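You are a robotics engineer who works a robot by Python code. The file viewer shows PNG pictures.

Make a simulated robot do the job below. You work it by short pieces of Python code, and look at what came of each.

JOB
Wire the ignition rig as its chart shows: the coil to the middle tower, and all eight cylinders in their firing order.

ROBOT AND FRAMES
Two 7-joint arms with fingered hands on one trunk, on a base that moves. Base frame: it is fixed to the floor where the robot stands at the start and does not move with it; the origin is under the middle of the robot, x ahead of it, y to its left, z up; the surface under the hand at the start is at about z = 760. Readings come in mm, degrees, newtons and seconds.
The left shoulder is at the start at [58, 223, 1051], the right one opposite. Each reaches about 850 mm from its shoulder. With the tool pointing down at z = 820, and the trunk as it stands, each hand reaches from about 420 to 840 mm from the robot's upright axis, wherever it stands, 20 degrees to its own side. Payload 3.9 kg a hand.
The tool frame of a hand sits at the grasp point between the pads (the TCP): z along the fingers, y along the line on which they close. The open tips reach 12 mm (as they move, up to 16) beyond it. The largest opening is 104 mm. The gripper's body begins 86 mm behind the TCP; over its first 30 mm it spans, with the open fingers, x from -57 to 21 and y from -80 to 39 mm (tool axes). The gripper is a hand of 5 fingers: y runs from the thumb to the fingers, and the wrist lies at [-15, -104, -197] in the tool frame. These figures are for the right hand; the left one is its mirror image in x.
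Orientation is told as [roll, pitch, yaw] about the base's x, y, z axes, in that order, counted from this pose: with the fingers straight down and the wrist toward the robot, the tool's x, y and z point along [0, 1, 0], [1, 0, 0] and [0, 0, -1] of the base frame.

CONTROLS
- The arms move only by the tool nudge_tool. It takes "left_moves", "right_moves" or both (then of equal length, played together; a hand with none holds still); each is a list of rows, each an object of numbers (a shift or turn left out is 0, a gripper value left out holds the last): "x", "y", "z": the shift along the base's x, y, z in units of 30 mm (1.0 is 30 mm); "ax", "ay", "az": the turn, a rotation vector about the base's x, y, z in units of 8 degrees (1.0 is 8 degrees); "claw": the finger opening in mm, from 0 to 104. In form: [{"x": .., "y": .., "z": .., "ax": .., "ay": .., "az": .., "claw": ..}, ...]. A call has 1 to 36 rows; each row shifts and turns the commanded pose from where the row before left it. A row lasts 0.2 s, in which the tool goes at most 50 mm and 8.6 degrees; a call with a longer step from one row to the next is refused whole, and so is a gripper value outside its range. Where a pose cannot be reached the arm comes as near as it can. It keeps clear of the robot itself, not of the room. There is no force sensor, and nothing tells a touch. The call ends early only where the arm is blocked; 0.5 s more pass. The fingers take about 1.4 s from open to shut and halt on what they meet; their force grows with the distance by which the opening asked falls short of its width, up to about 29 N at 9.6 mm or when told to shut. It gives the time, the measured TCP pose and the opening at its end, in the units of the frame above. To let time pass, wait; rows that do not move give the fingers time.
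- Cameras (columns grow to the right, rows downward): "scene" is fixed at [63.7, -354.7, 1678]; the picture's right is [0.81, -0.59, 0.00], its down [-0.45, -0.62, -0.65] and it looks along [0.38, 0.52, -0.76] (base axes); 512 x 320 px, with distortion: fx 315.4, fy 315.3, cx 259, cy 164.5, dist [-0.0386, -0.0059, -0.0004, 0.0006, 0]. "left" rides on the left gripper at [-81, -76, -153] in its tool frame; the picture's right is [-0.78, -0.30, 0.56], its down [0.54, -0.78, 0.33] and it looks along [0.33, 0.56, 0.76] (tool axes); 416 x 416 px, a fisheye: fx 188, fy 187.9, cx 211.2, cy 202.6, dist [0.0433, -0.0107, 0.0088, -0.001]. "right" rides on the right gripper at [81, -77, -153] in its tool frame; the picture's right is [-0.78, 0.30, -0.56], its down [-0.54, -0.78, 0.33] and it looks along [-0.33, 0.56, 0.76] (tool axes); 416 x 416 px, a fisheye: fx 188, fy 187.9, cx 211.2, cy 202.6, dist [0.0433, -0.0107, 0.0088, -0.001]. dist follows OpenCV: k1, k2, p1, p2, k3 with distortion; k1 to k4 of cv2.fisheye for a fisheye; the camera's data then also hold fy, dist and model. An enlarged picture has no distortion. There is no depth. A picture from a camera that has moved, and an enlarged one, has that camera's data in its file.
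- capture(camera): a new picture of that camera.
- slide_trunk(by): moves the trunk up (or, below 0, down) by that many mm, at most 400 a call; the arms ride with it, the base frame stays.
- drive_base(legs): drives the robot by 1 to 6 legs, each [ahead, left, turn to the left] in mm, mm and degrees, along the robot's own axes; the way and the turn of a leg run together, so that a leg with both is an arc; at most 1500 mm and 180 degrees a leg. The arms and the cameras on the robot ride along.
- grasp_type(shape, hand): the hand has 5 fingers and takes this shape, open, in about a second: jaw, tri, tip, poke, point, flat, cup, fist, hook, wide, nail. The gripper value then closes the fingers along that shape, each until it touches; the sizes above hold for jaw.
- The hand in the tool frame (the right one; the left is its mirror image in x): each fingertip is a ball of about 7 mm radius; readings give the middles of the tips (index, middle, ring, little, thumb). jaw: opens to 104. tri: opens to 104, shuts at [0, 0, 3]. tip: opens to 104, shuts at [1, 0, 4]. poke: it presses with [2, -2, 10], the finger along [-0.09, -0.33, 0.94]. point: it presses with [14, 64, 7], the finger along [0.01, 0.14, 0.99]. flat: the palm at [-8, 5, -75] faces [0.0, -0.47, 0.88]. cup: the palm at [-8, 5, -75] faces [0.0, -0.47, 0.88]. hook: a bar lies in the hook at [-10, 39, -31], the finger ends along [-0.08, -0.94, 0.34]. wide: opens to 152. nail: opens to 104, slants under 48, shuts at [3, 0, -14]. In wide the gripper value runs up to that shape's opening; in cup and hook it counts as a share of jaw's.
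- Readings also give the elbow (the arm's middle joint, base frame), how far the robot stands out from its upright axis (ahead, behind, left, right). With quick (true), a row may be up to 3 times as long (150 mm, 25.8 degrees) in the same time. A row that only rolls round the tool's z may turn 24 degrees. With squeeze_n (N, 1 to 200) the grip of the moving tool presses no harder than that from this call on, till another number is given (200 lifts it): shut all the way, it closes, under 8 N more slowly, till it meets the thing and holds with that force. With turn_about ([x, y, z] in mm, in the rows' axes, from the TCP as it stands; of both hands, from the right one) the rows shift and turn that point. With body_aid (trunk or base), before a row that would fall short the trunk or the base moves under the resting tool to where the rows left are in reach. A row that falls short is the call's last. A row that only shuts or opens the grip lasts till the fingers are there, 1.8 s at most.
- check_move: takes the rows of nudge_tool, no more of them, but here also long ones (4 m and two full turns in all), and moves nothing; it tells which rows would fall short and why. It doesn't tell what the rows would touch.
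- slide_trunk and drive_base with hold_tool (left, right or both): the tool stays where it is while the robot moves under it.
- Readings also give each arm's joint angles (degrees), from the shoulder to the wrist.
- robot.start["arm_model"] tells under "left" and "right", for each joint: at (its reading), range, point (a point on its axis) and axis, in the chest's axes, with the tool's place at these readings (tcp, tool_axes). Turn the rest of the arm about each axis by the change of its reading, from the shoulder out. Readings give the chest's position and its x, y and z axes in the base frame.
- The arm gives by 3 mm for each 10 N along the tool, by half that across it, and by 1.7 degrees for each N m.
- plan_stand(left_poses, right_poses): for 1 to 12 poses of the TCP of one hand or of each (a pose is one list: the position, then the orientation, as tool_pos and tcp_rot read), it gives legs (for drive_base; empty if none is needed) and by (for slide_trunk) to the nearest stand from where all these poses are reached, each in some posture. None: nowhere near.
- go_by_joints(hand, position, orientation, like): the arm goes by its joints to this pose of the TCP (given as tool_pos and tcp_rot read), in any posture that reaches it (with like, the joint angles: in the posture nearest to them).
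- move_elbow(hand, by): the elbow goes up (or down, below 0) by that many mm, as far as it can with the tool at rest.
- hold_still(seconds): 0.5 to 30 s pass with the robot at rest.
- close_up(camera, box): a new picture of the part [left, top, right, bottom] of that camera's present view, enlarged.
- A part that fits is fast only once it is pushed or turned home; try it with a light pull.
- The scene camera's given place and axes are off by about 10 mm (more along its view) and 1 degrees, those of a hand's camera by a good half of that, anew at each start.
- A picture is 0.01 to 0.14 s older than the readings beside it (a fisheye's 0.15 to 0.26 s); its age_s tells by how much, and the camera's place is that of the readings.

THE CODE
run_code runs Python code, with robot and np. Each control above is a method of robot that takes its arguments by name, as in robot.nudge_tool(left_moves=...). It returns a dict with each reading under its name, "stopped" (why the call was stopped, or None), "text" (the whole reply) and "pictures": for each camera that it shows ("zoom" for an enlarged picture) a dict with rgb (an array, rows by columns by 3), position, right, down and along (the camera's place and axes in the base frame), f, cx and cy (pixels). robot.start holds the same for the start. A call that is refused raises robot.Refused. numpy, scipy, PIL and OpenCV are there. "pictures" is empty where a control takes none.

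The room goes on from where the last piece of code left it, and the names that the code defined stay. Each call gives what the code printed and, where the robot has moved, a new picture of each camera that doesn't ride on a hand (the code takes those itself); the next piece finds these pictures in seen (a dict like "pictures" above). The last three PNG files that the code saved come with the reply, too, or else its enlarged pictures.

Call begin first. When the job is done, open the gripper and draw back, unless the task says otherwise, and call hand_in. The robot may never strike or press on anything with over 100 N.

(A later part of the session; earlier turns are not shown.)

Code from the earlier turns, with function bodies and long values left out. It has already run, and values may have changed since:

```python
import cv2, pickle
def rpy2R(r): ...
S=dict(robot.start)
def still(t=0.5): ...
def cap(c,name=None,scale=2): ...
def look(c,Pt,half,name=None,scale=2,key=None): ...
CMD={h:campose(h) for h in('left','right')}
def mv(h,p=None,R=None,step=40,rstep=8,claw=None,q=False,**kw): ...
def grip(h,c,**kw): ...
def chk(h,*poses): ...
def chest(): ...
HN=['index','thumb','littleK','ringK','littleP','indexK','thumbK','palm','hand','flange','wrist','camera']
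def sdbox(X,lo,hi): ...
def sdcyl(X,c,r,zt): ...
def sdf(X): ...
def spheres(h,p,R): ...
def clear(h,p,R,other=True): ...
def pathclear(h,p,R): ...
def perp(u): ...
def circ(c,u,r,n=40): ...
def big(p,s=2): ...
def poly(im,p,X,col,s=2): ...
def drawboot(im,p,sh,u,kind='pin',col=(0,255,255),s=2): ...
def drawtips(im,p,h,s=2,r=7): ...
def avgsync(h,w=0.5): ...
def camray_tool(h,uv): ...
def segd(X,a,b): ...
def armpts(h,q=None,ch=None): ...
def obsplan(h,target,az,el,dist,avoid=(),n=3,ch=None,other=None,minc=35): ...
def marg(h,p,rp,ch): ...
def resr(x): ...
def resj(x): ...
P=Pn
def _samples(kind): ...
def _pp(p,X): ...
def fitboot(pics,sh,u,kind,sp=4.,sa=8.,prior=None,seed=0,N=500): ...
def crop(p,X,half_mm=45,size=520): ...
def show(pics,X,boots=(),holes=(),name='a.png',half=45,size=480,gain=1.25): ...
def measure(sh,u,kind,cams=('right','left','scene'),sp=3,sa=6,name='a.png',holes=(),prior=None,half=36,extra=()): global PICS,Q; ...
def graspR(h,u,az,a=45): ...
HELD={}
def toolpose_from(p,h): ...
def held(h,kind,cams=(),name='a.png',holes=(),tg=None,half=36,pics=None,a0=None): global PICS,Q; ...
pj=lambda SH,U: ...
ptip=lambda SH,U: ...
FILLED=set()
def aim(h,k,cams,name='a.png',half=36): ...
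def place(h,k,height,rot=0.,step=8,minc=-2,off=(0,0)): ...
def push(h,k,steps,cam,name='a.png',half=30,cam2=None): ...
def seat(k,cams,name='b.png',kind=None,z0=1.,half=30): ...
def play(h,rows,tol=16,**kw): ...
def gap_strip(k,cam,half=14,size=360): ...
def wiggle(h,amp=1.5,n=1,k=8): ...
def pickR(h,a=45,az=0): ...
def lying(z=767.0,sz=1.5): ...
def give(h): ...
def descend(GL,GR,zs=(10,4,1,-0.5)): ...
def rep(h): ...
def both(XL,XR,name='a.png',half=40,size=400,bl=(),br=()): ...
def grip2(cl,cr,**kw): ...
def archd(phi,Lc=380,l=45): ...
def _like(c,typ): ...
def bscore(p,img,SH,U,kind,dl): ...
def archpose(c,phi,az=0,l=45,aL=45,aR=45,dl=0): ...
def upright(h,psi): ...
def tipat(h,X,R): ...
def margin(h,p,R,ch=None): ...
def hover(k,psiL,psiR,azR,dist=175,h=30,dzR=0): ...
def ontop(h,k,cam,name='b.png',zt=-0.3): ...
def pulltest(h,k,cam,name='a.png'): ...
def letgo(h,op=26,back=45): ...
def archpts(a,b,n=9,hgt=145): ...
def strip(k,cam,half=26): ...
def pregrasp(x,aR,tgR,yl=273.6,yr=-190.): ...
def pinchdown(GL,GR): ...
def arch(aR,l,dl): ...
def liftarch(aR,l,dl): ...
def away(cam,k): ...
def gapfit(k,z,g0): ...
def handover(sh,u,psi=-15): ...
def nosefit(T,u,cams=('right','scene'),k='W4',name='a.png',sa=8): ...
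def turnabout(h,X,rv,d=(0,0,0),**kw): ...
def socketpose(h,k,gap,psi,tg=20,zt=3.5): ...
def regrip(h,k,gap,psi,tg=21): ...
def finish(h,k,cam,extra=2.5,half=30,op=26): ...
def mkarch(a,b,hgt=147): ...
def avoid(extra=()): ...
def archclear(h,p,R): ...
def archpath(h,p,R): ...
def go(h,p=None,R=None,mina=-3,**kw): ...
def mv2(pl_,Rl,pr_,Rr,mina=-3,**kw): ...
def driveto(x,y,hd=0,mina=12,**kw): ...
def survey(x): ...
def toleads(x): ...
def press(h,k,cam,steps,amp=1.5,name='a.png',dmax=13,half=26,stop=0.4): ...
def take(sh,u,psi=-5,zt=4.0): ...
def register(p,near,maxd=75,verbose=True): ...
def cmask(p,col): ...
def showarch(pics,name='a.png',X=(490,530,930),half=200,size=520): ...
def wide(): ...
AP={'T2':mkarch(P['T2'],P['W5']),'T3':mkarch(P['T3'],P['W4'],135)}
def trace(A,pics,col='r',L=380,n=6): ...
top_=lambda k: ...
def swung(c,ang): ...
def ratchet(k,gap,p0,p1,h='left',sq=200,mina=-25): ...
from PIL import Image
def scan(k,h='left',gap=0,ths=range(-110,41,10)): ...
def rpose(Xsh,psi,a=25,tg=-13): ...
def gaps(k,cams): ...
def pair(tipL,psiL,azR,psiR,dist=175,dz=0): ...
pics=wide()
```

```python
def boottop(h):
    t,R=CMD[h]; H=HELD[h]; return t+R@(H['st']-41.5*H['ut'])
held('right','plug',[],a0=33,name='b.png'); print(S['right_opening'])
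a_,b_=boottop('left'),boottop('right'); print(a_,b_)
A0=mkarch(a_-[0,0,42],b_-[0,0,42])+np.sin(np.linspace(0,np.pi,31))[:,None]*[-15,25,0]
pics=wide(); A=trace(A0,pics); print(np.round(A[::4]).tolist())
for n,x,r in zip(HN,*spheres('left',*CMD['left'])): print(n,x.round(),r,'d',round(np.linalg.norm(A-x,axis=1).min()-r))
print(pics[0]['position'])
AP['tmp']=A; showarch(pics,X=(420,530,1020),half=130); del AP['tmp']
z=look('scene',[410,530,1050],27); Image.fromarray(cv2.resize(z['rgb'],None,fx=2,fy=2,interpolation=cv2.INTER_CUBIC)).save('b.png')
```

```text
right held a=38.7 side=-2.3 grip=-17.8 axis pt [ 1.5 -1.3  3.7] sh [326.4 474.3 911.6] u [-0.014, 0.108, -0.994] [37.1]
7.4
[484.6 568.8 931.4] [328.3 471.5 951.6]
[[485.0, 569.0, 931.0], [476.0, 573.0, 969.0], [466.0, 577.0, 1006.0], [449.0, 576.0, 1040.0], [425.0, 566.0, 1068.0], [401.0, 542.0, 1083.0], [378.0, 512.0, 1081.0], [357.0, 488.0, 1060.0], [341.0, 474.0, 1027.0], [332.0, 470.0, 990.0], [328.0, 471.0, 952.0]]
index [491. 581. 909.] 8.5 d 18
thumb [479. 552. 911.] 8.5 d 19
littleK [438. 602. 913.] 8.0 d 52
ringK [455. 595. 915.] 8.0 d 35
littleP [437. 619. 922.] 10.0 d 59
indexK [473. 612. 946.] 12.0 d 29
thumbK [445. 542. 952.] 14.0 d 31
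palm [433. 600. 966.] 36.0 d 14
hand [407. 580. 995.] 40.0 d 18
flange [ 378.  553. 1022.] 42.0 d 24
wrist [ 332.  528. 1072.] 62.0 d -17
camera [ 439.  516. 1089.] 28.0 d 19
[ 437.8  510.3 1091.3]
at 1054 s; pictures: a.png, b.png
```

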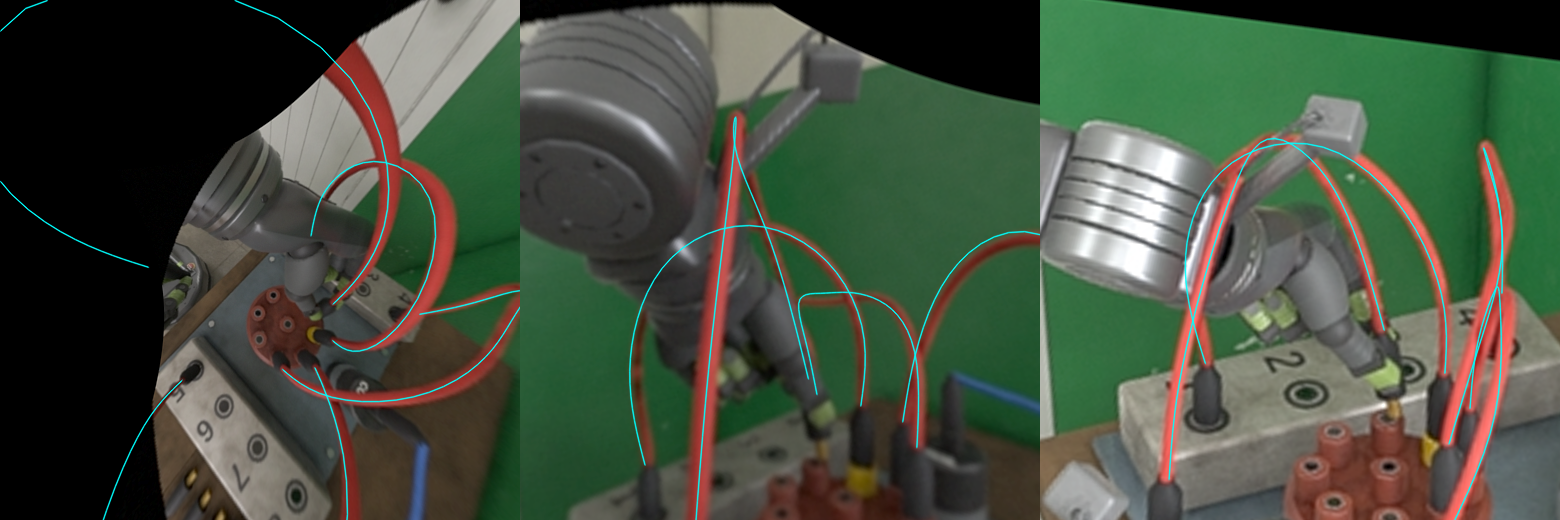

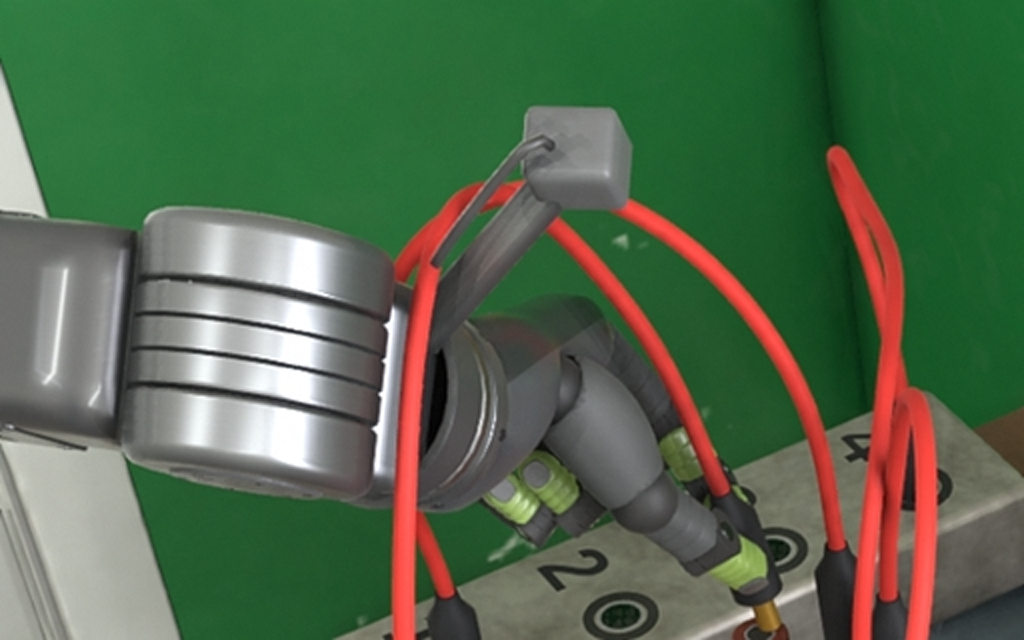

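```python
for psL in (58,):
  for az,dist in((-138,155),(-130,150),(-145,150)):
    for ps in(-30,-15,0):
        pL,RL,pR,RR=pair(P['T8']+[-4,0,16],psL,az,ps,dist,dz=10)
        Xs,r=spheres('left',pL,RL); Y,s=spheres('right',pR,RR); d=(np.linalg.norm(Xs[:,None]-Y[None],axis=2)-r[:,None]-s[None]).min()
        print(az,dist,ps,pR.round(),archclear('right',pR,RR)[0],archclear('left',pL,RL)[0],'hands',round(d),chk('right',(pR,RR))[:90])
print(S['right_joint angles'],S['left_joint angles'])
```

```text
-138 155 -30 [367. 459. 894.] (37, 'indexK', 'T2') (9, 'hand', 'T1') hands 32 every row is in reach
-138 155 -15 [368. 459. 894.] (23, 'littleP', 'T2') (9, 'hand', 'T1') hands 50 every row is in reach
-138 155 0 [370. 459. 894.] (8, 'littleP', 'T2') (9, 'hand', 'T1') hands 66 every row is in reach
-130 150 -30 [386. 448. 894.] (16, 'indexK', 'T2') (9, 'hand', 'T1') hands 32 every row is in reach
-130 150 -15 [387. 448. 894.] (5, 'littleP', 'T2') (9, 'hand', 'T1') hands 53 every row is in reach
-130 150 0 [388. 448. 894.] (-9, 'littleP', 'T2') (9, 'hand', 'T1') hands 73 every row is in reach
-145 150 -30 [360. 477. 894.] (53, 'littleP', 'T2') (9, 'hand', 'T1') hands 23 every row is in reach
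-145 150 -15 [361. 477. 894.] (36, 'littleP', 'T2') (9, 'hand', 'T1') hands 38 every row is in reach
-145 150 0 [362. 477. 894.] (20, 'palm', 'T2') (9, 'hand', 'T1') hands 52 every row is in reach
[78.6, 12.6, -80.8, 106.4, -150.9, 45.0, -66.9] [100.3, 58.7, -86.8, 109.4, 46.2, -85.0, 132.7]
at 1054 s; pictures: scene
```

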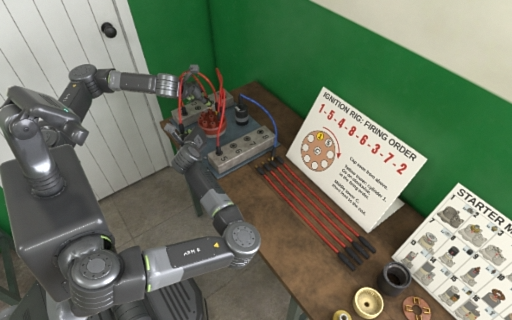

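```python
pL,RL,pR,RR=pair(P['T8']+[-4,0,16],58,-136,-20,150,dz=10)
mv2(pL,rpy2R([-38,0,58]),pR,RR,step=12,rstep=5,minc=5); still(0.5)
aim('left','T8',['right','scene'],half=30); still(2); aim('left','T8',['right','scene'],half=30,name='b.png')
pics=wide(); showarch(pics,X=(420,530,1020),half=150); print(S['left_opening'],S['right_opening'])
```

```text
reg right ['T6', 'T7', 'T8', 'C'] [0.2 0.1 0.3]
  reg scene ['T6', 'T7', 'T8', 'C'] [0.  0.1 0.2]
left held a=65.0 side=-1.5 grip=21.7 axis pt [-0.7  1.3  2.3] sh [487.8 563.8 901.4] u [0.174, -0.137, -0.975] [10.7, 25.8, 23.6]
  tip-hole [ 2.8 -4.8 17.3] tilt [10.  -7.9]
  reg right ['T7', 'T8', 'C'] [0.2 0.3 0.4]
  reg scene ['T6', 'T7', 'T8', 'C'] [-0.1 -0.  -0.1]
left held a=63.8 side=-1.3 grip=21.6 axis pt [-0.7  1.3  2.4] sh [487.5 564.  901.3] u [0.16, -0.123, -0.979] [17.0, 25.0, 19.9]
  tip-hole [ 2.2 -4.4 17.1] tilt [ 9.2 -7.1]
12.0 0.1
at 1059 s; pictures: scene, b.png, a.png
```

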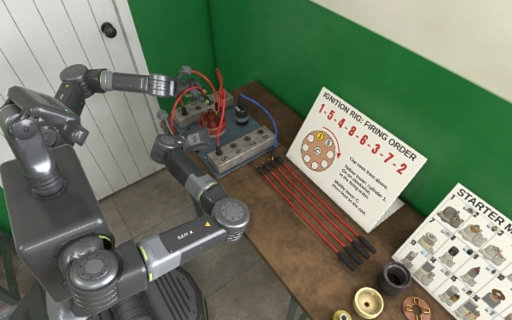

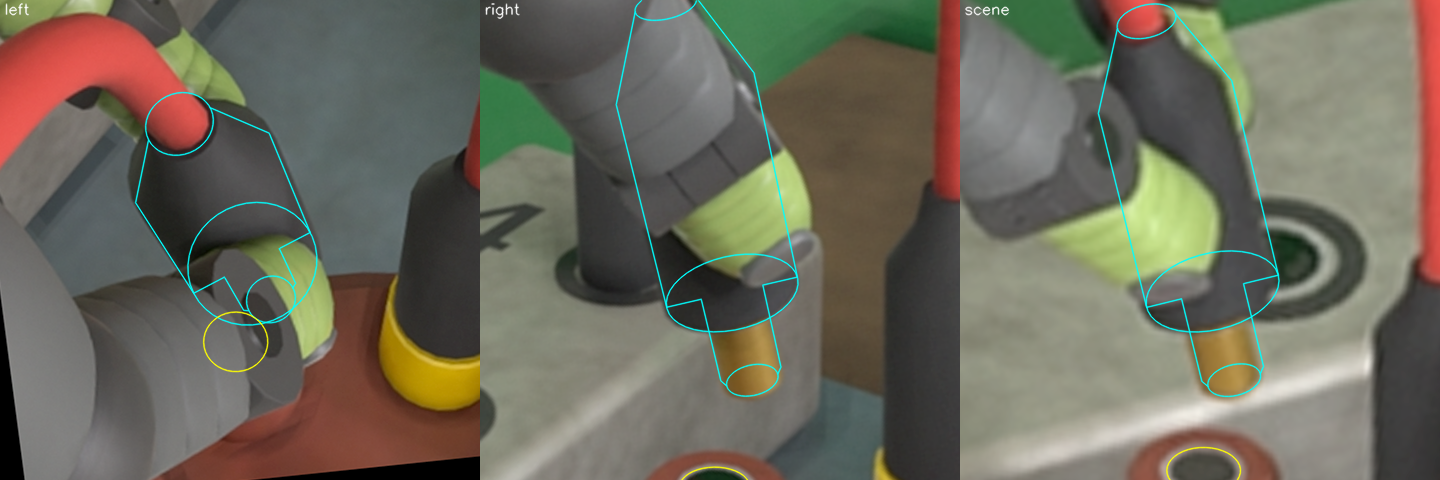

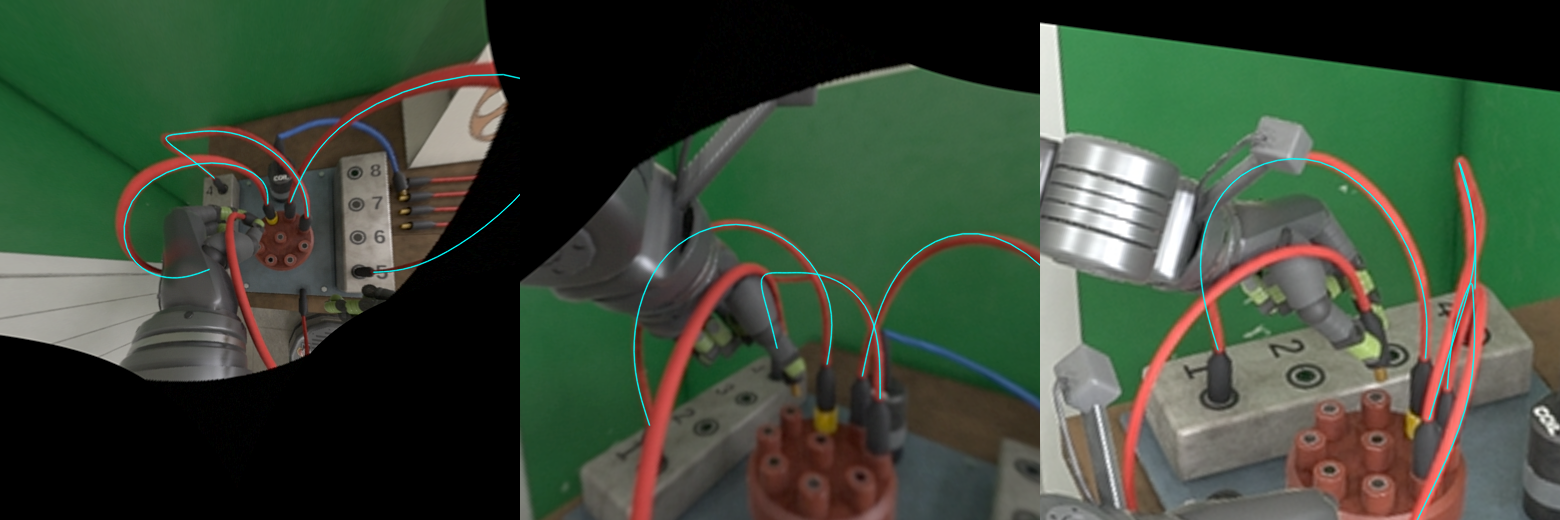

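```python
pl=cap('left'); pr=cap('right')
Image.fromarray(np.hstack([pl['rgb'],pr['rgb']])).resize((1664,832)).save('h.png')
Q=show([look('left',[340,500,800],50),look('right',[340,500,800],60),look('scene',[340,500,800],40)],[340,500,800],half=110,size=500)
```

```text
at 1059 s; pictures: h.png, a.png
```

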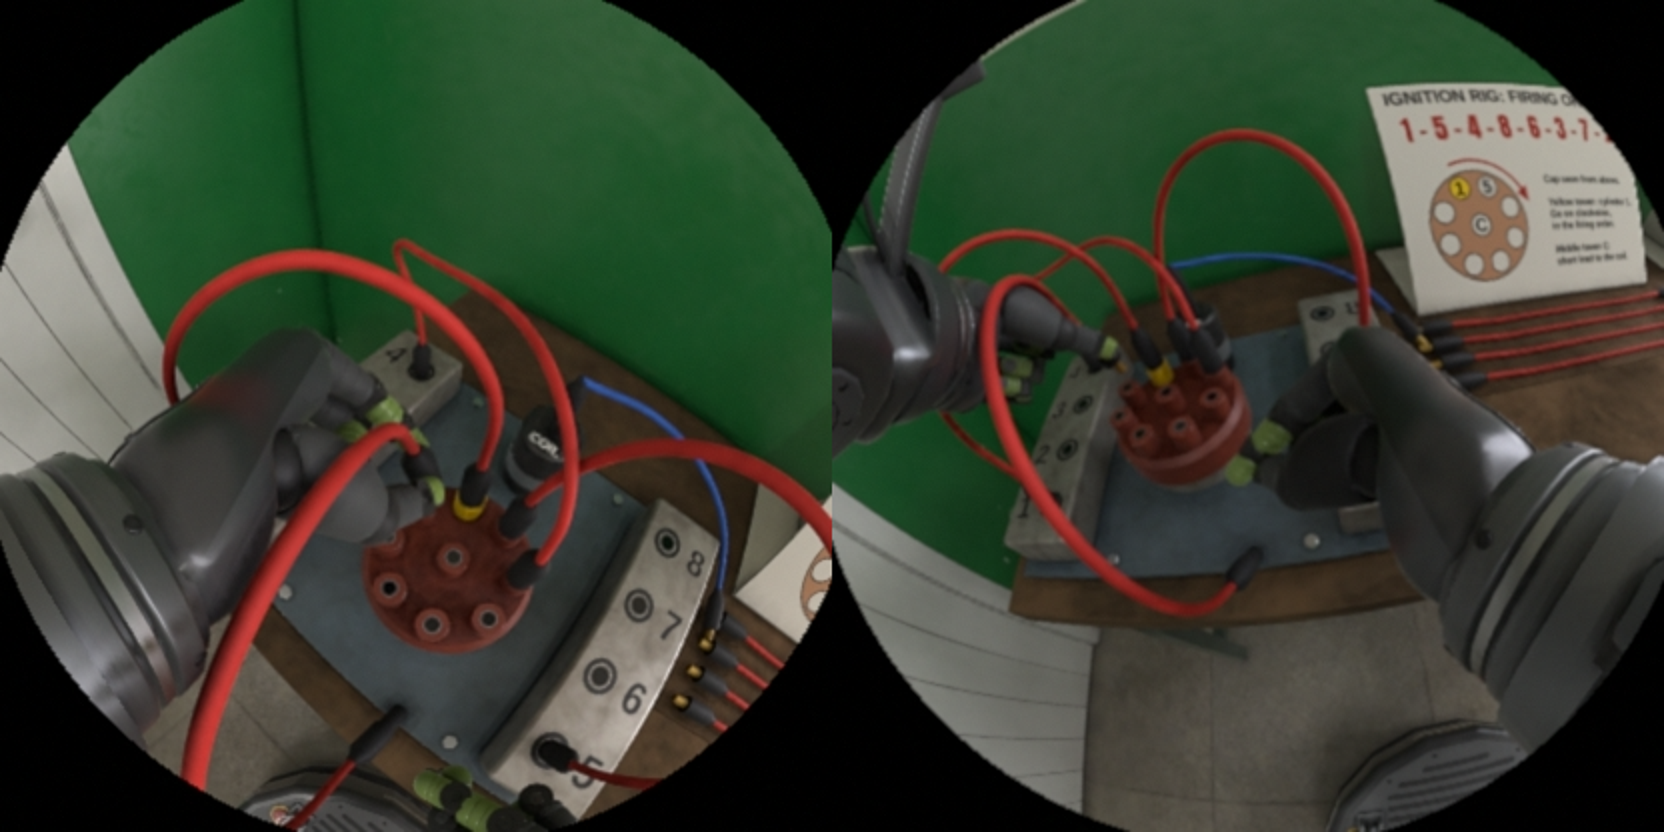

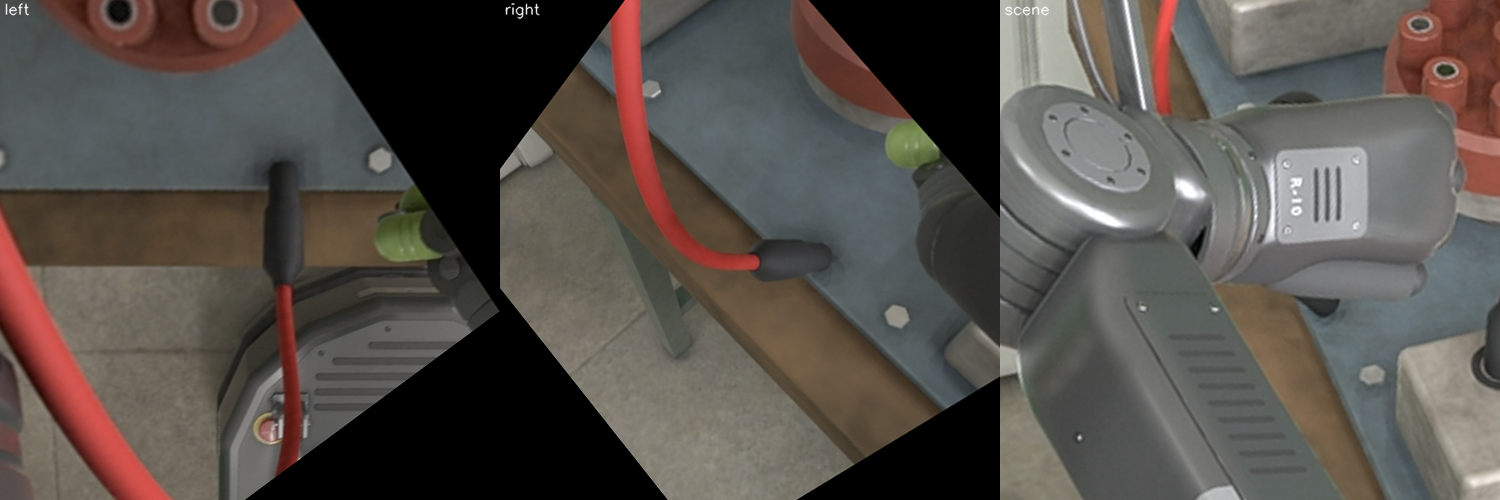

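```python
H=HELD['left']; R=rpy2R([-31,0,66]); p=tipat('left',P['T8']+[0,0,8],R); print(archclear('left',p,R)[:3],clear('left',p,R)[:2],chk('left',(p,R)), R@H['ut'])
go('left',p,R,step=6,rstep=3,minc=3); still(0.5)
aim('left','T8',['right','scene'],half=30,name='b.png'); still(2); aim('left','T8',['right','scene'],half=30)
```

```text
[(18, 'palm', 'T1'), (21, 'thumb', 'bootT1'), (39, 'thumb', 'bootT2')] [(29, 'wrist', 'other camera'), (31, 'thumb', 'cap')] every row is in reach [ 0.1 -0.1 -1. ]
  reg right ['T6', 'T7', 'T8', 'C'] [0.1 0.3 0.4]
  reg scene ['T6', 'T7', 'T8', 'C'] [0.1 0.1 0.2]
left held a=64.4 side=-0.7 grip=20.3 axis pt [-0.9  0.9  2.4] sh [486.1 568.  893.1] u [0.082, -0.044, -0.996] [18.9, 22.7, 24.5]
  tip-hole [-0.2  0.8  8.7] tilt [ 4.7 -2.5]
  reg right ['T6', 'T7', 'C'] [0.1 0.4 0.4]
  reg scene ['T6', 'T7', 'T8', 'C'] [0.1 0.1 0.2]
left held a=64.2 side=0.5 grip=20.5 axis pt [-0.8  1.5  2.4] sh [486.4 569.1 892.8] u [0.087, -0.023, -0.996] [17.5, 11.7, 24.5]
  tip-hole [0.2 2.1 8.4] tilt [ 5.  -1.3]
at 1066 s; pictures: scene, b.png, a.png
```

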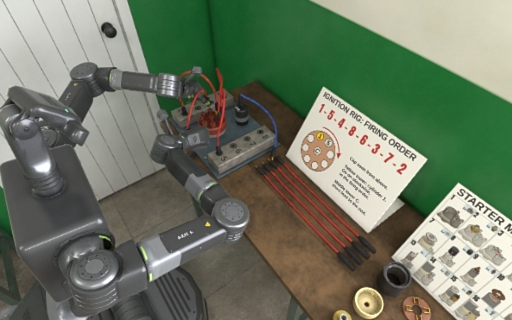

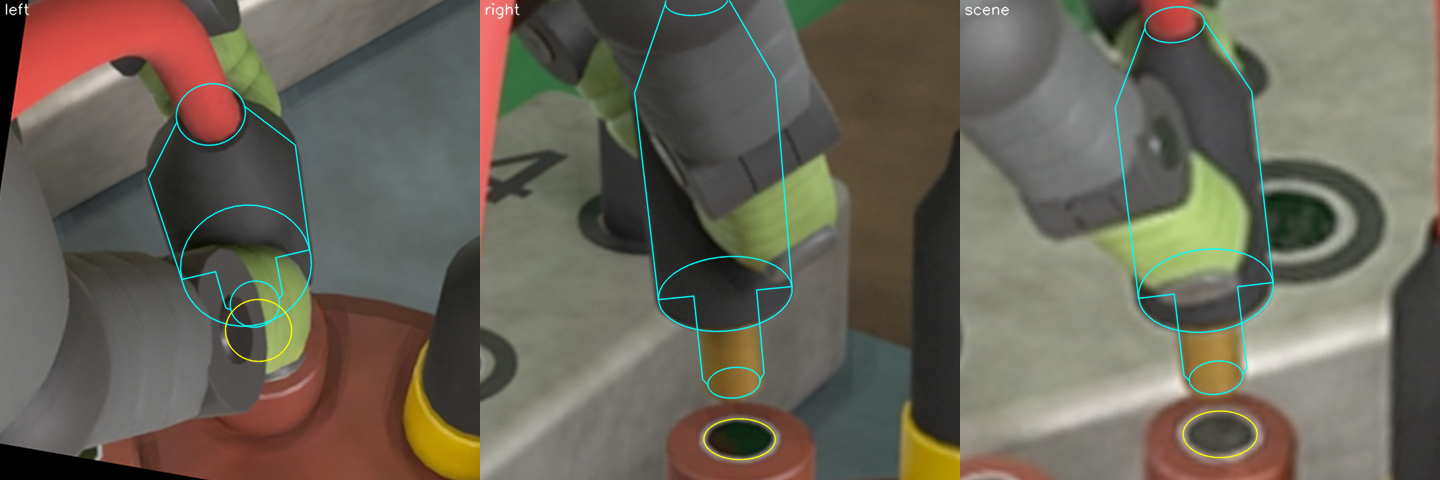

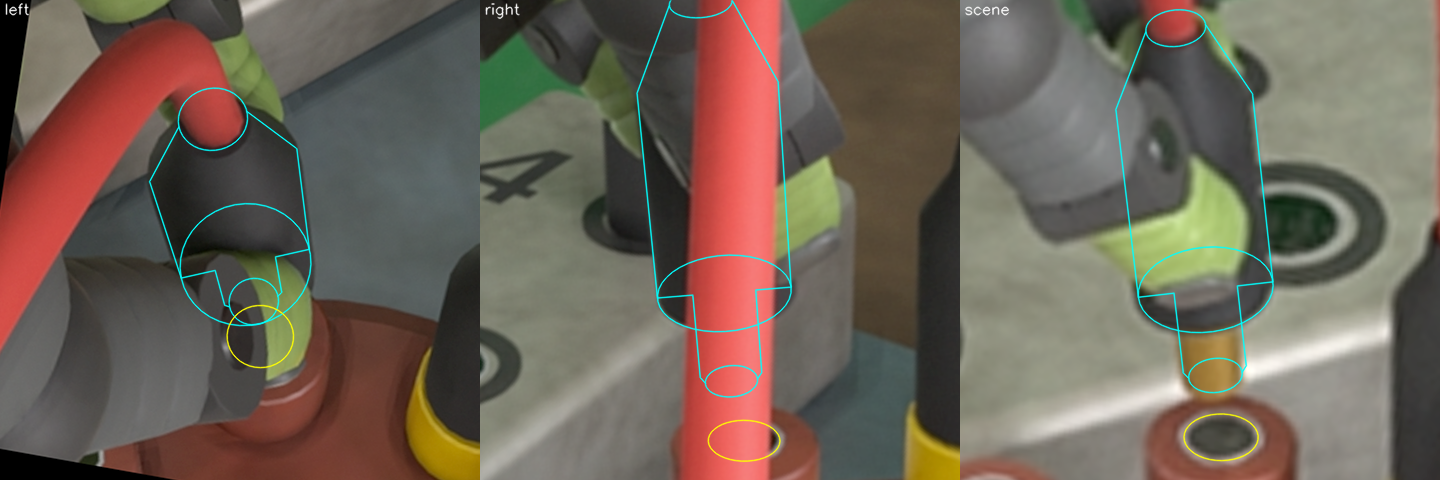

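```python
still(3); pics=wide(); showarch(pics,X=(400,510,900),half=190)
pl=cap('left'); pr=cap('right')
Image.fromarray(np.hstack([pl['rgb'],pr['rgb']])).resize((1664,832)).save('h.png')
```

```text
at 1073 s; pictures: scene, a.png, h.png
```

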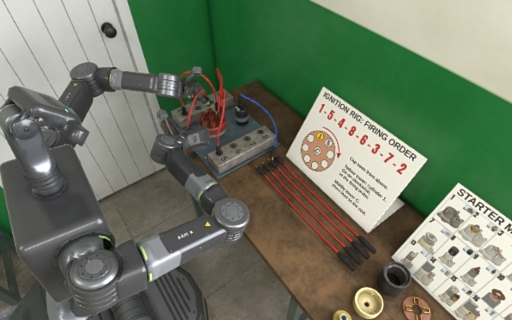

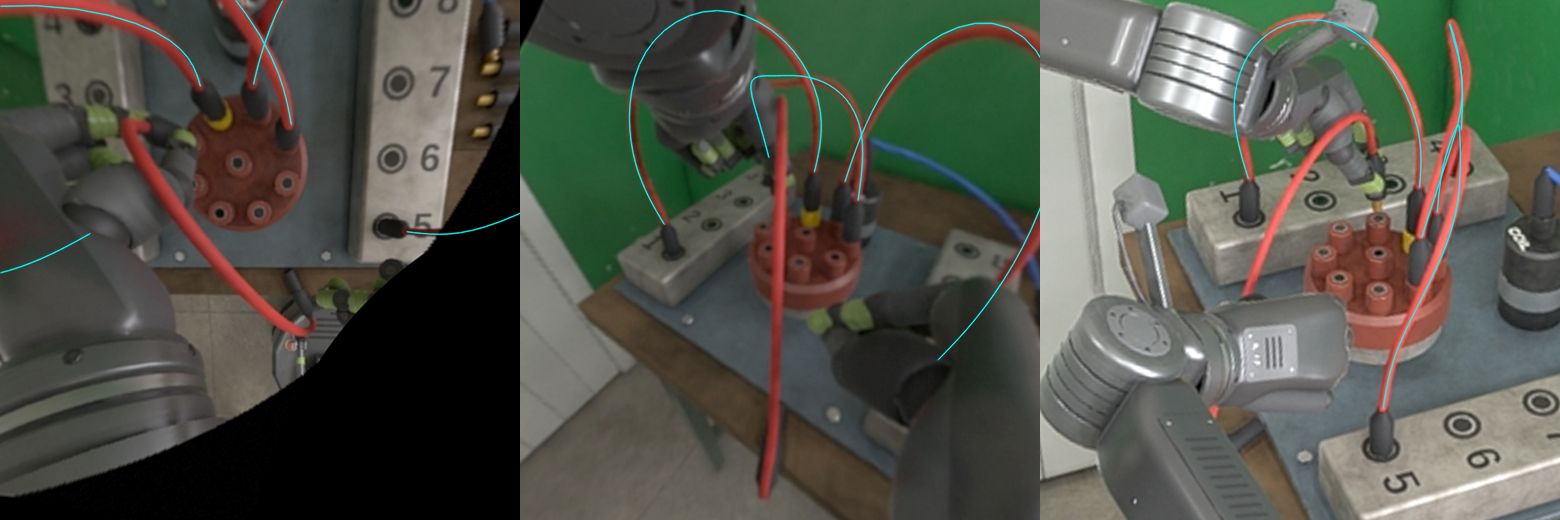

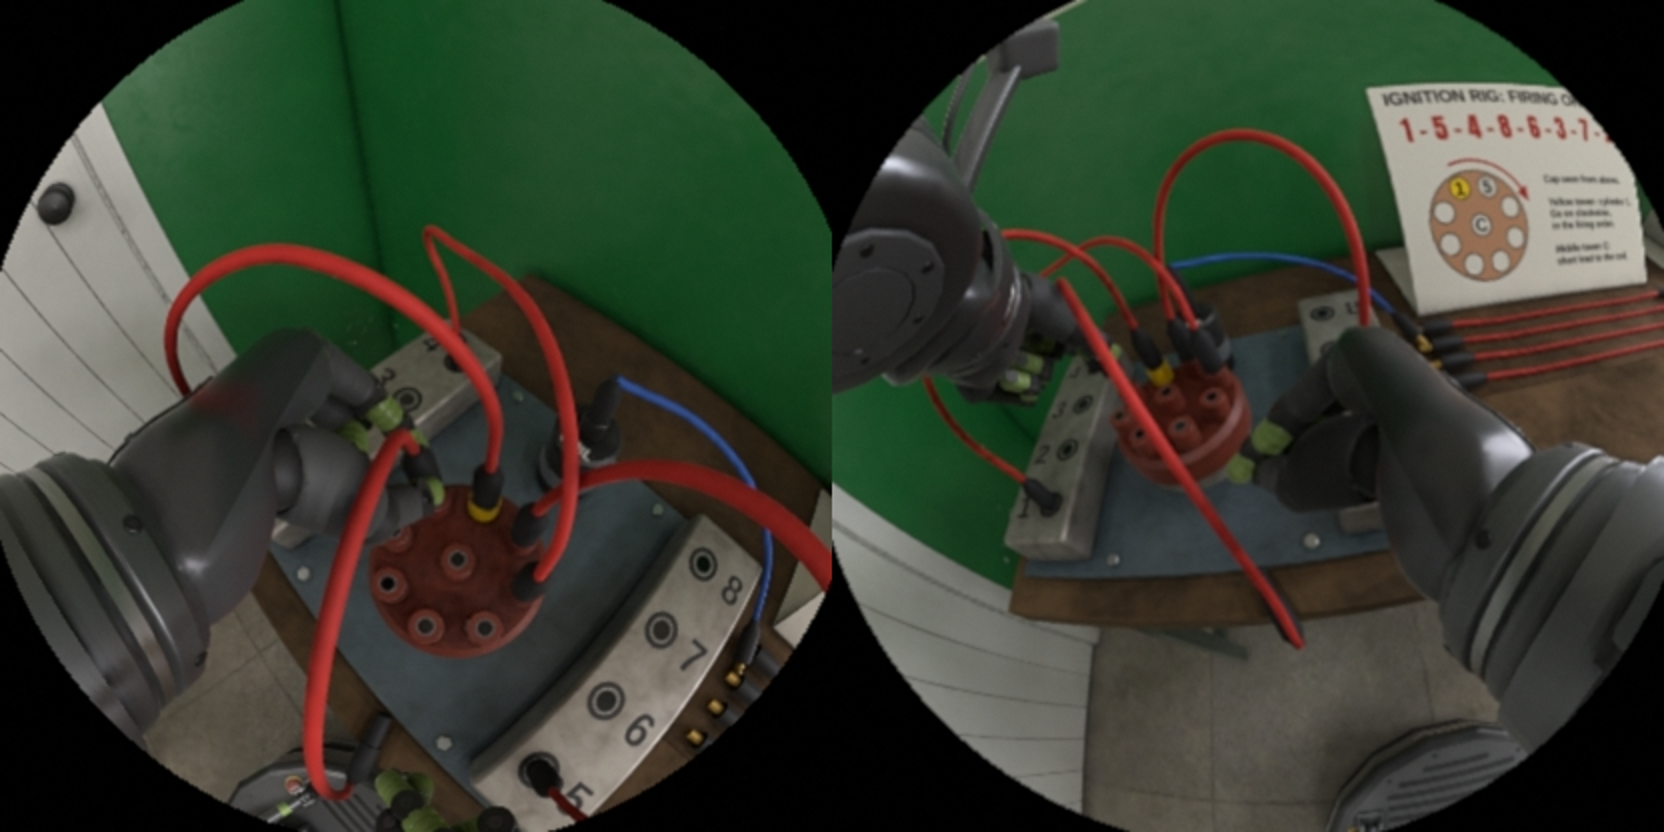

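```python
R=rpy2R([58,0,8]); p=np.array([322,405,925.]); print(archclear('right',p,R)[:2])
go('right',CMD['right'][0]+[-15,-35,20],step=15,q=True); go('right',p,R,step=15,claw=36); still(0.5)
aim('left','T8',['right','scene'],half=30,name='b.png'); place('left','T8',3,rot=0.6); aim('left','T8',['right','scene'],half=26)
```

```text
[(52, 'indexK', 'T2'), (79, 'littleP', 'bootW5')]
  reg right ['T6', 'T7', 'T8', 'C'] [-1.6  1.5  0.3]
  reg scene ['T6', 'T7', 'T8', 'C'] [0.1 0.1 0.2]
left held a=64.6 side=0.3 grip=21.2 axis pt [-0.6  2.2  2.3] sh [486.6 569.7 892.2] u [0.091, -0.03, -0.995] [15.6, 26.8, 25.1]
  tip-hole [0.4 2.7 7.8] tilt [ 5.2 -1.7]
  reg right ['T6', 'T7', 'C'] [-1.4  1.3  0.2]
  reg scene ['T6', 'T7', 'C'] [-0.1 -0.  -0. ]
left held a=64.5 side=-1.0 grip=23.1 axis pt [-0.6  1.8  2.3] sh [486.6 566.7 886.5] u [0.027, -0.036, -0.999] [17.6, 29.8, 26.0]
  tip-hole [-0.5 -0.4  2. ] tilt [ 1.6 -2.1]
at 1079 s; pictures: scene, b.png, a.png
```

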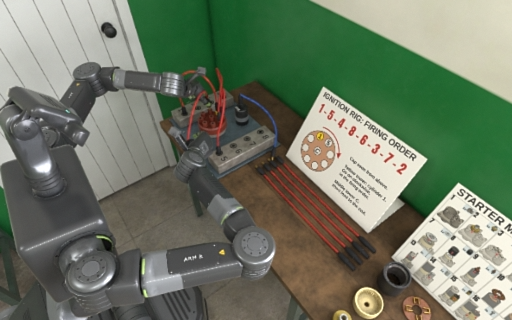

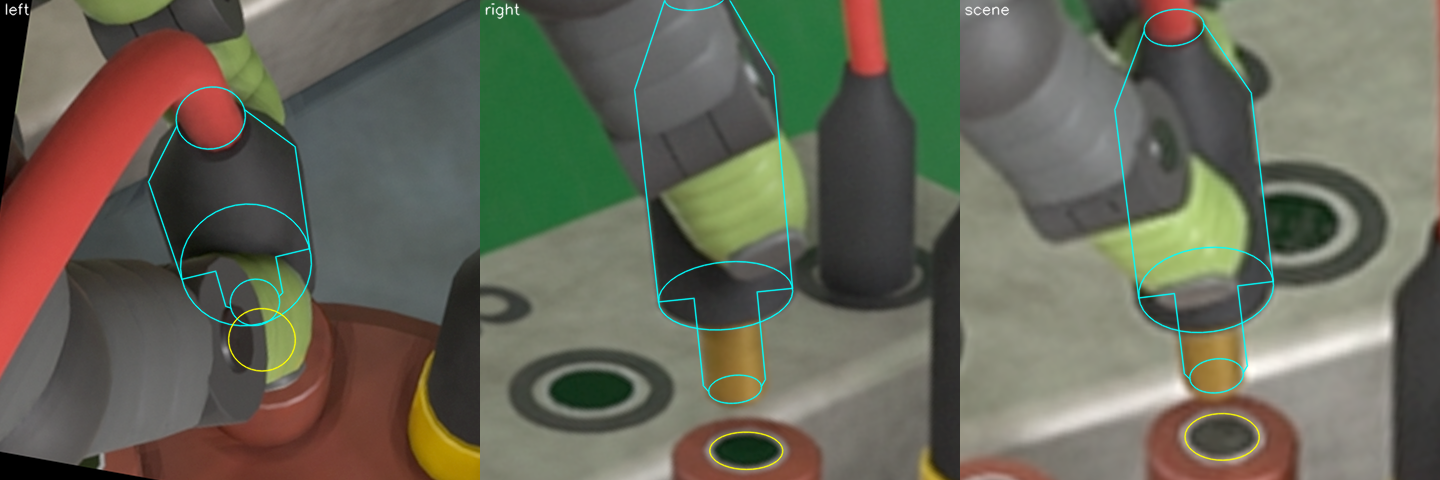

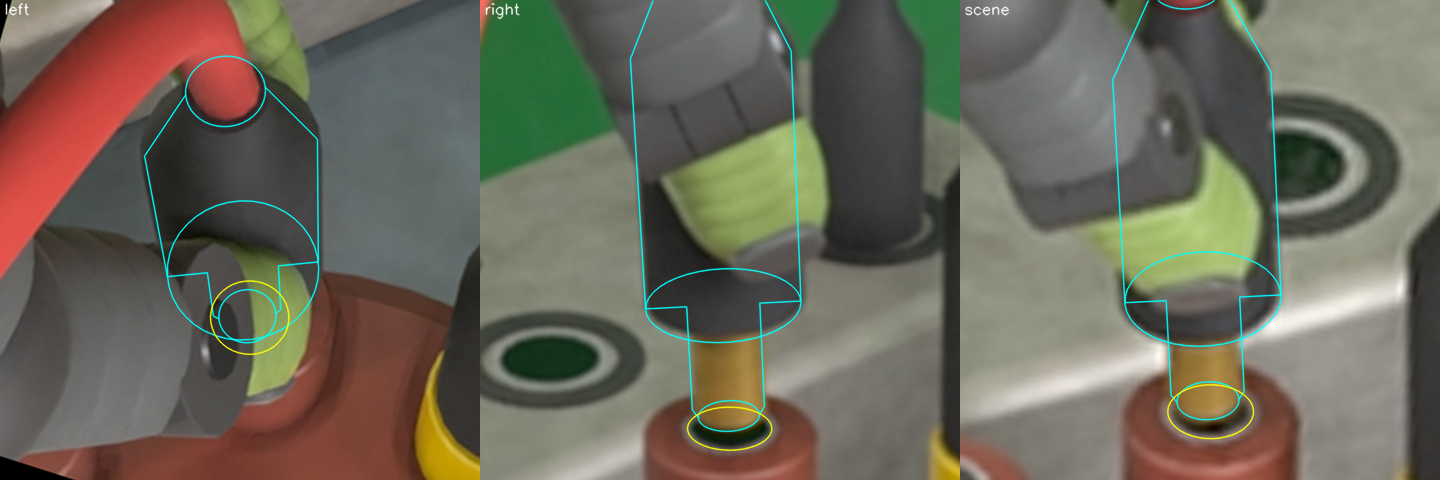

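```python
mv('left',CMD['left'][0]+[0.5,0.3,0],step=3,q=True,tol=24); press('left','T8','right',[3,3,3],amp=0,stop=-9)
```

```text
cmd tip -1.0 give [-1.8 -0.   1.4] gap 13.8 tilt [ 2.3 -2.2] 22.5 open 12.0
  cmd tip -4.0 give [-1.4 -1.7  4. ] gap 13.1 tilt [ 2.2 -2.1] 21.7 open 12.0
  cmd tip -7.0 give [-1.2 -0.7  5.1] gap 12.8 tilt [ 2.6 -2.2] 22.2 open 11.3
  stands on the rim
at 1083 s; pictures: scene, a.png
```

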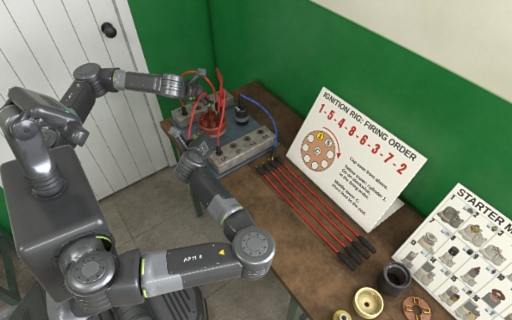

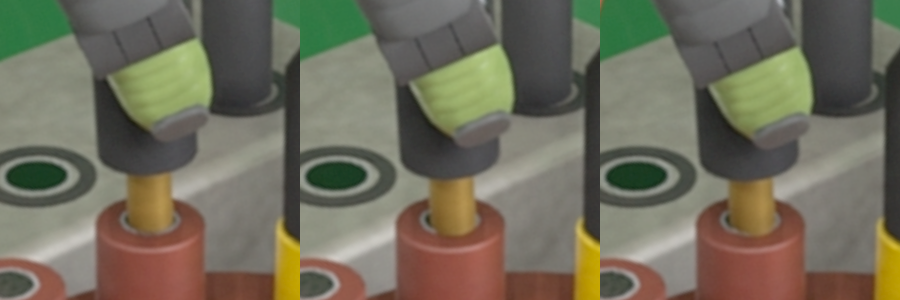

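```python
mv('left',CMD['left'][0]+[0,0,7.5],step=3,q=True,tol=24); mv('left',CMD['left'][0]+2.0*away('right','T8'),step=3,q=True,tol=24); press('left','T8','right',[0,3,3,2],amp=0,stop=-9)
```

```text
cmd tip 0.5 give [-1.4 -0.8  0.8] gap 15.7 tilt [ 2.6 -2.8] 22.8 open 10.8
  cmd tip -2.5 give [-1. -0.  1.] gap 13.6 tilt [ 3.  -2.5] 22.0 open 10.8
  cmd tip -5.5 give [-0.6 -1.1  1.4] gap 11.3 tilt [ 2.1 -1.2] 21.8 open 10.4
  cmd tip -7.5 give [-0.4 -0.6  3.2] gap 9.4 tilt [ 2.3 -2.1] 24.1 open 8.4
at 1089 s; pictures: scene, a.png
```

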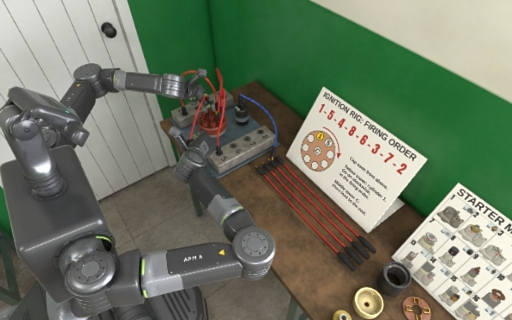

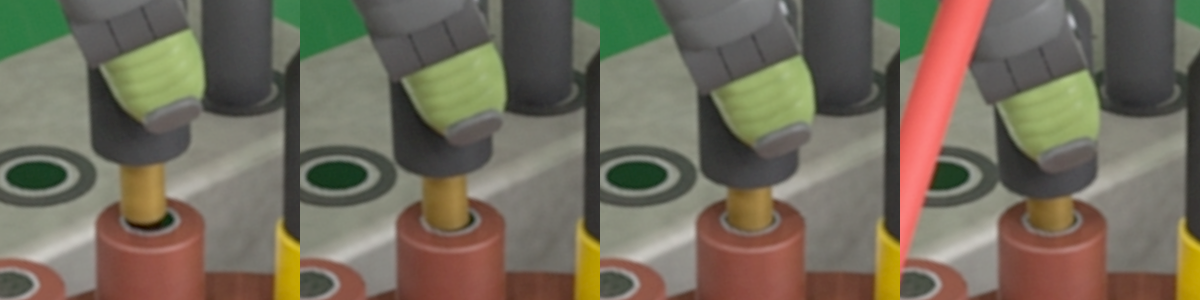

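```python
mv('left',CMD['left'][0]+[1.0,-0.8,0],step=3,q=True,tol=24); still(0.5)
aim('left','T8',['right','scene'],half=30); print(S['left_opening'],S['left_fingertips'][0],S['left_fingertips'][4])
pics=wide(); showarch(pics,X=(400,510,900),half=190,name='b.png')
```

```text
reg right ['T6', 'T7', 'C'] [-1.2  0.9 -0. ]
  reg scene ['T6', 'T7', 'C'] [-0.1  0.  -0. ]
left held a=66.6 side=2.2 grip=19.2 axis pt [1.7 0.5 1.3] sh [486.9 566.2 880.3] u [0.084, -0.001, -0.996] [8.4, 23.3, 18.1]
  tip-hole [ 0.7 -0.4 -4.1] tilt [ 4.8 -0.1]
7.9 [-2.7, 12.8, 4.2] [3.9, -11.3, 2.3]
at 1093 s; pictures: scene, a.png, b.png
```

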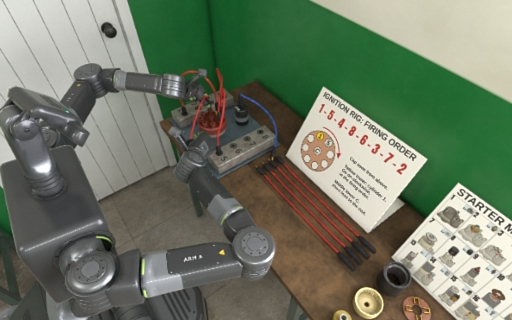

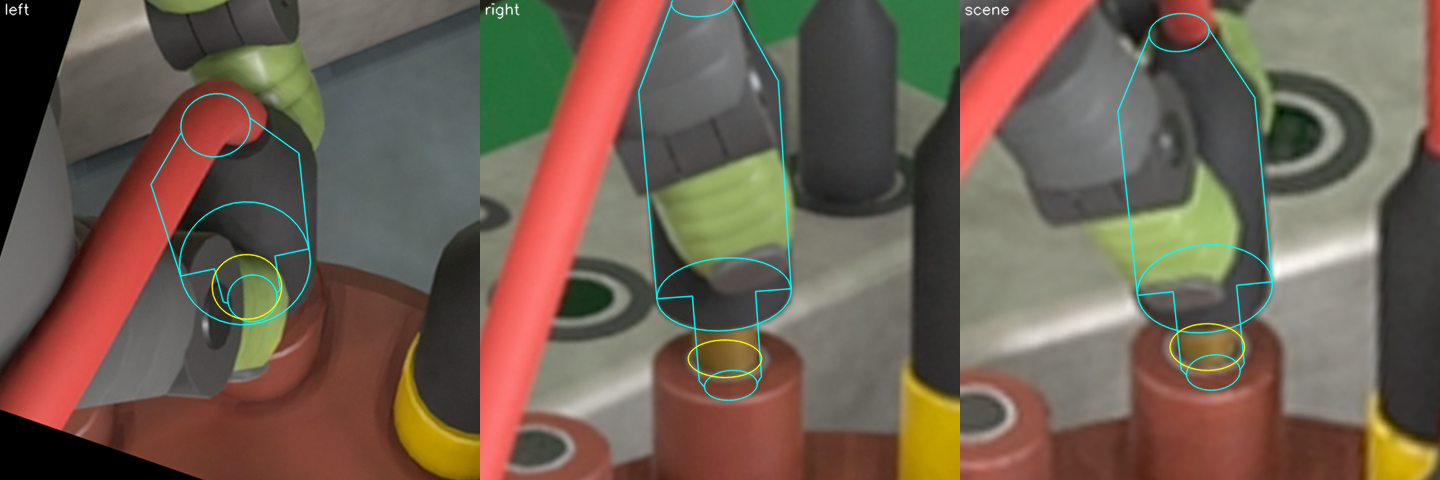

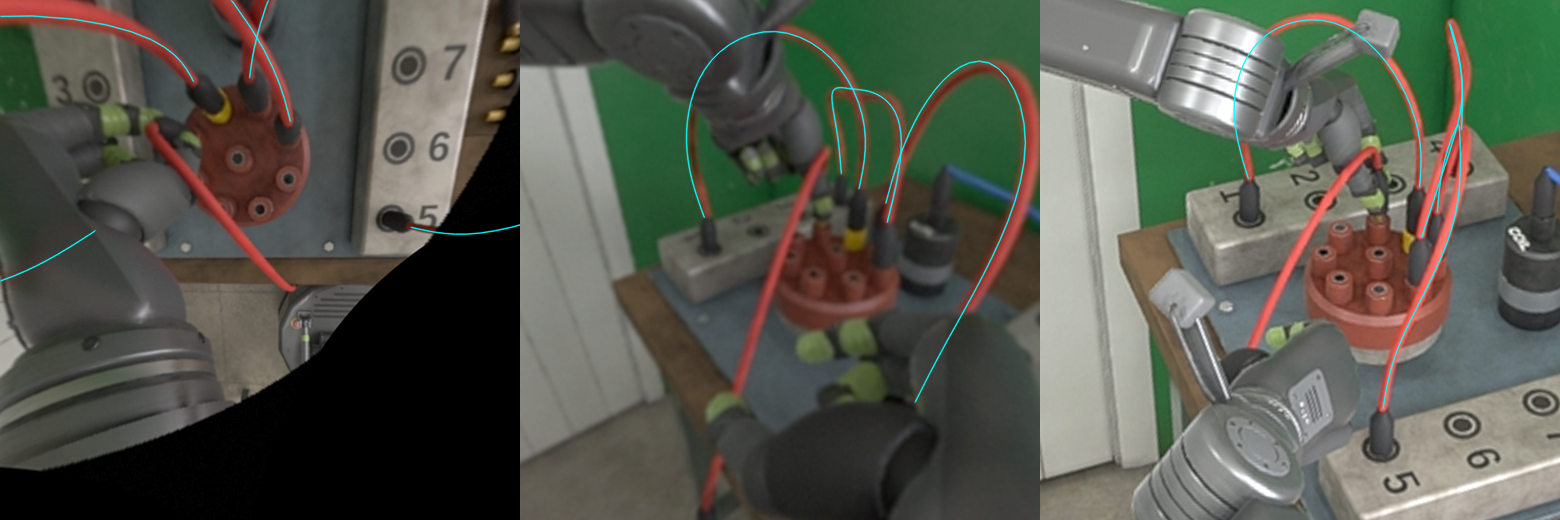

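```python
HELD['left']['st']=CMD['left'][1].T@(P['T8']+[0,0,9.4]-(CMD['left'][0]+[0,0,2.5])); HELD['left']['ut']=CMD['left'][1].T@[0,0,-1.]
press('left','T8','right',[3,3,3],amp=0,stop=1.0); print(S['left_opening'],S['left_fingertips'][0],S['left_fingertips'][4])
```

```text
cmd tip -10.1 give [-1.2 -2.   2.6] gap 6.8 tilt [ 1.6 -2.2] 21.7 open 7.9
  cmd tip -13.1 give [-1.6 -1.1  4.8] gap 5.5 tilt [ 1.5 -1.1] 20.0 open 7.9
  cmd tip -16.1 give [-2.  -0.9  6.8] gap 4.8 tilt [ 1.4 -0.5] 19.1 open 7.9
7.9 [-2.7, 12.8, 4.2] [3.9, -11.3, 2.3]
at 1097 s; pictures: scene, a.png
```

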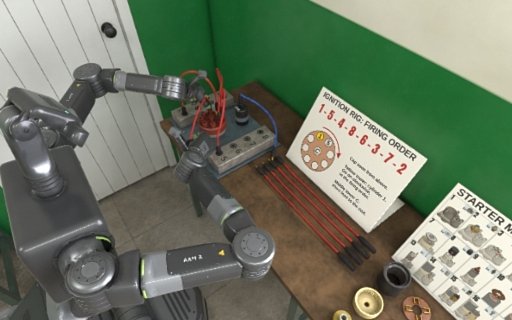

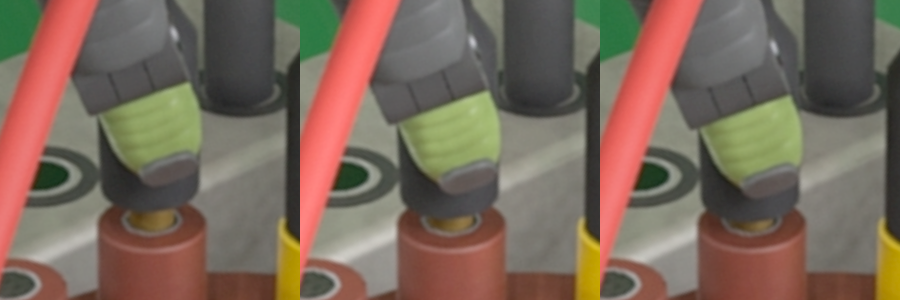

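```python
press('left','T8','right',[2,3,3,3],amp=1.2,stop=1.0,dmax=12); print(S['left_opening'],S['left_fingertips'][0],S['left_fingertips'][4])
```

```text
cmd tip -18.1 give [-0.2 -1.4  7.6] gap 3.6 tilt [-0.4  0.7] 20.8 open 7.9
  cmd tip -21.1 give [ 0.6 -1.9 10.1] gap 3.1 tilt [ 0.2 -1. ] 18.9 open 8.0
  cmd tip -24.1 give [ 0.  -1.1  8.9] gap -0.0 tilt [0.5 0.8] 22.9 open 8.0
8.0 [-2.0, 13.7, 3.5] [2.8, -10.8, 2.8]
at 1105 s; pictures: scene, a.png
```

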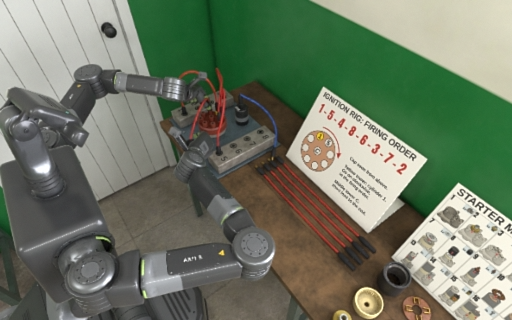

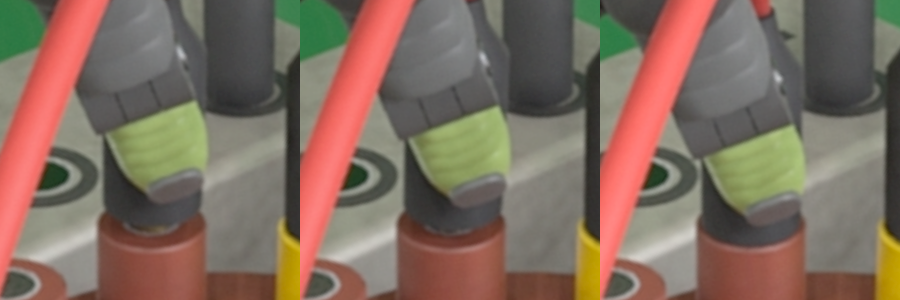

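```python
def finish2(h,k,cam,extra=2.0,half=30,op=26,back=None):
    press(h,k,cam,[extra],amp=0,name='a.png',half=half); a=np.array(Image.open('a.png'))
    g=give(h); press(h,k,cam,[-(g[2]+0.5),-3.5,2.5],amp=0,name='a.png',stop=-9,half=half); b=np.array(Image.open('a.png'))
    FILLED.add(k); grip(h,op)
    go(h,CMD[h][0]+(np.array(back) if back is not None else -45*CMD[h][1][:,2]),step=10,minc=-3,mina=-12,q=True); avgsync(h,0.6); still(0.5)
    Image.fromarray(np.hstack([a,b,strip(k,cam,half)])).save('a.png')
finish2('left','T8','right',back=[-38,18,25])
pics=wide(); showarch(pics,X=(400,510,860),half=200,name='b.png')
```

```text
cmd tip -26.1 give [-1.1 -1.5 10. ] gap -0.1 tilt [0.5 0.6] 22.2 open 8.1
  cmd tip -15.6 give [ 0.2 -1.3  0.8] gap -0.1 tilt [ 0.8 -1.3] 22.3 open 8.1
  cmd tip -12.1 give [-0.3 -1.  -2.2] gap -0.1 tilt [ 0.7 -0.8] 21.9 open 8.0
  cmd tip -14.6 give [-0.4 -0.9  0.4] gap -0.1 tilt [ 1.2 -0.4] 21.6 open 8.0
left open 30.5 [[-0.8, 20.6, 3.6], [7.9, -4.0, -46.8], [-1.4, -23.1, 3.2]]
at 1114 s; pictures: scene, a.png, b.png
```

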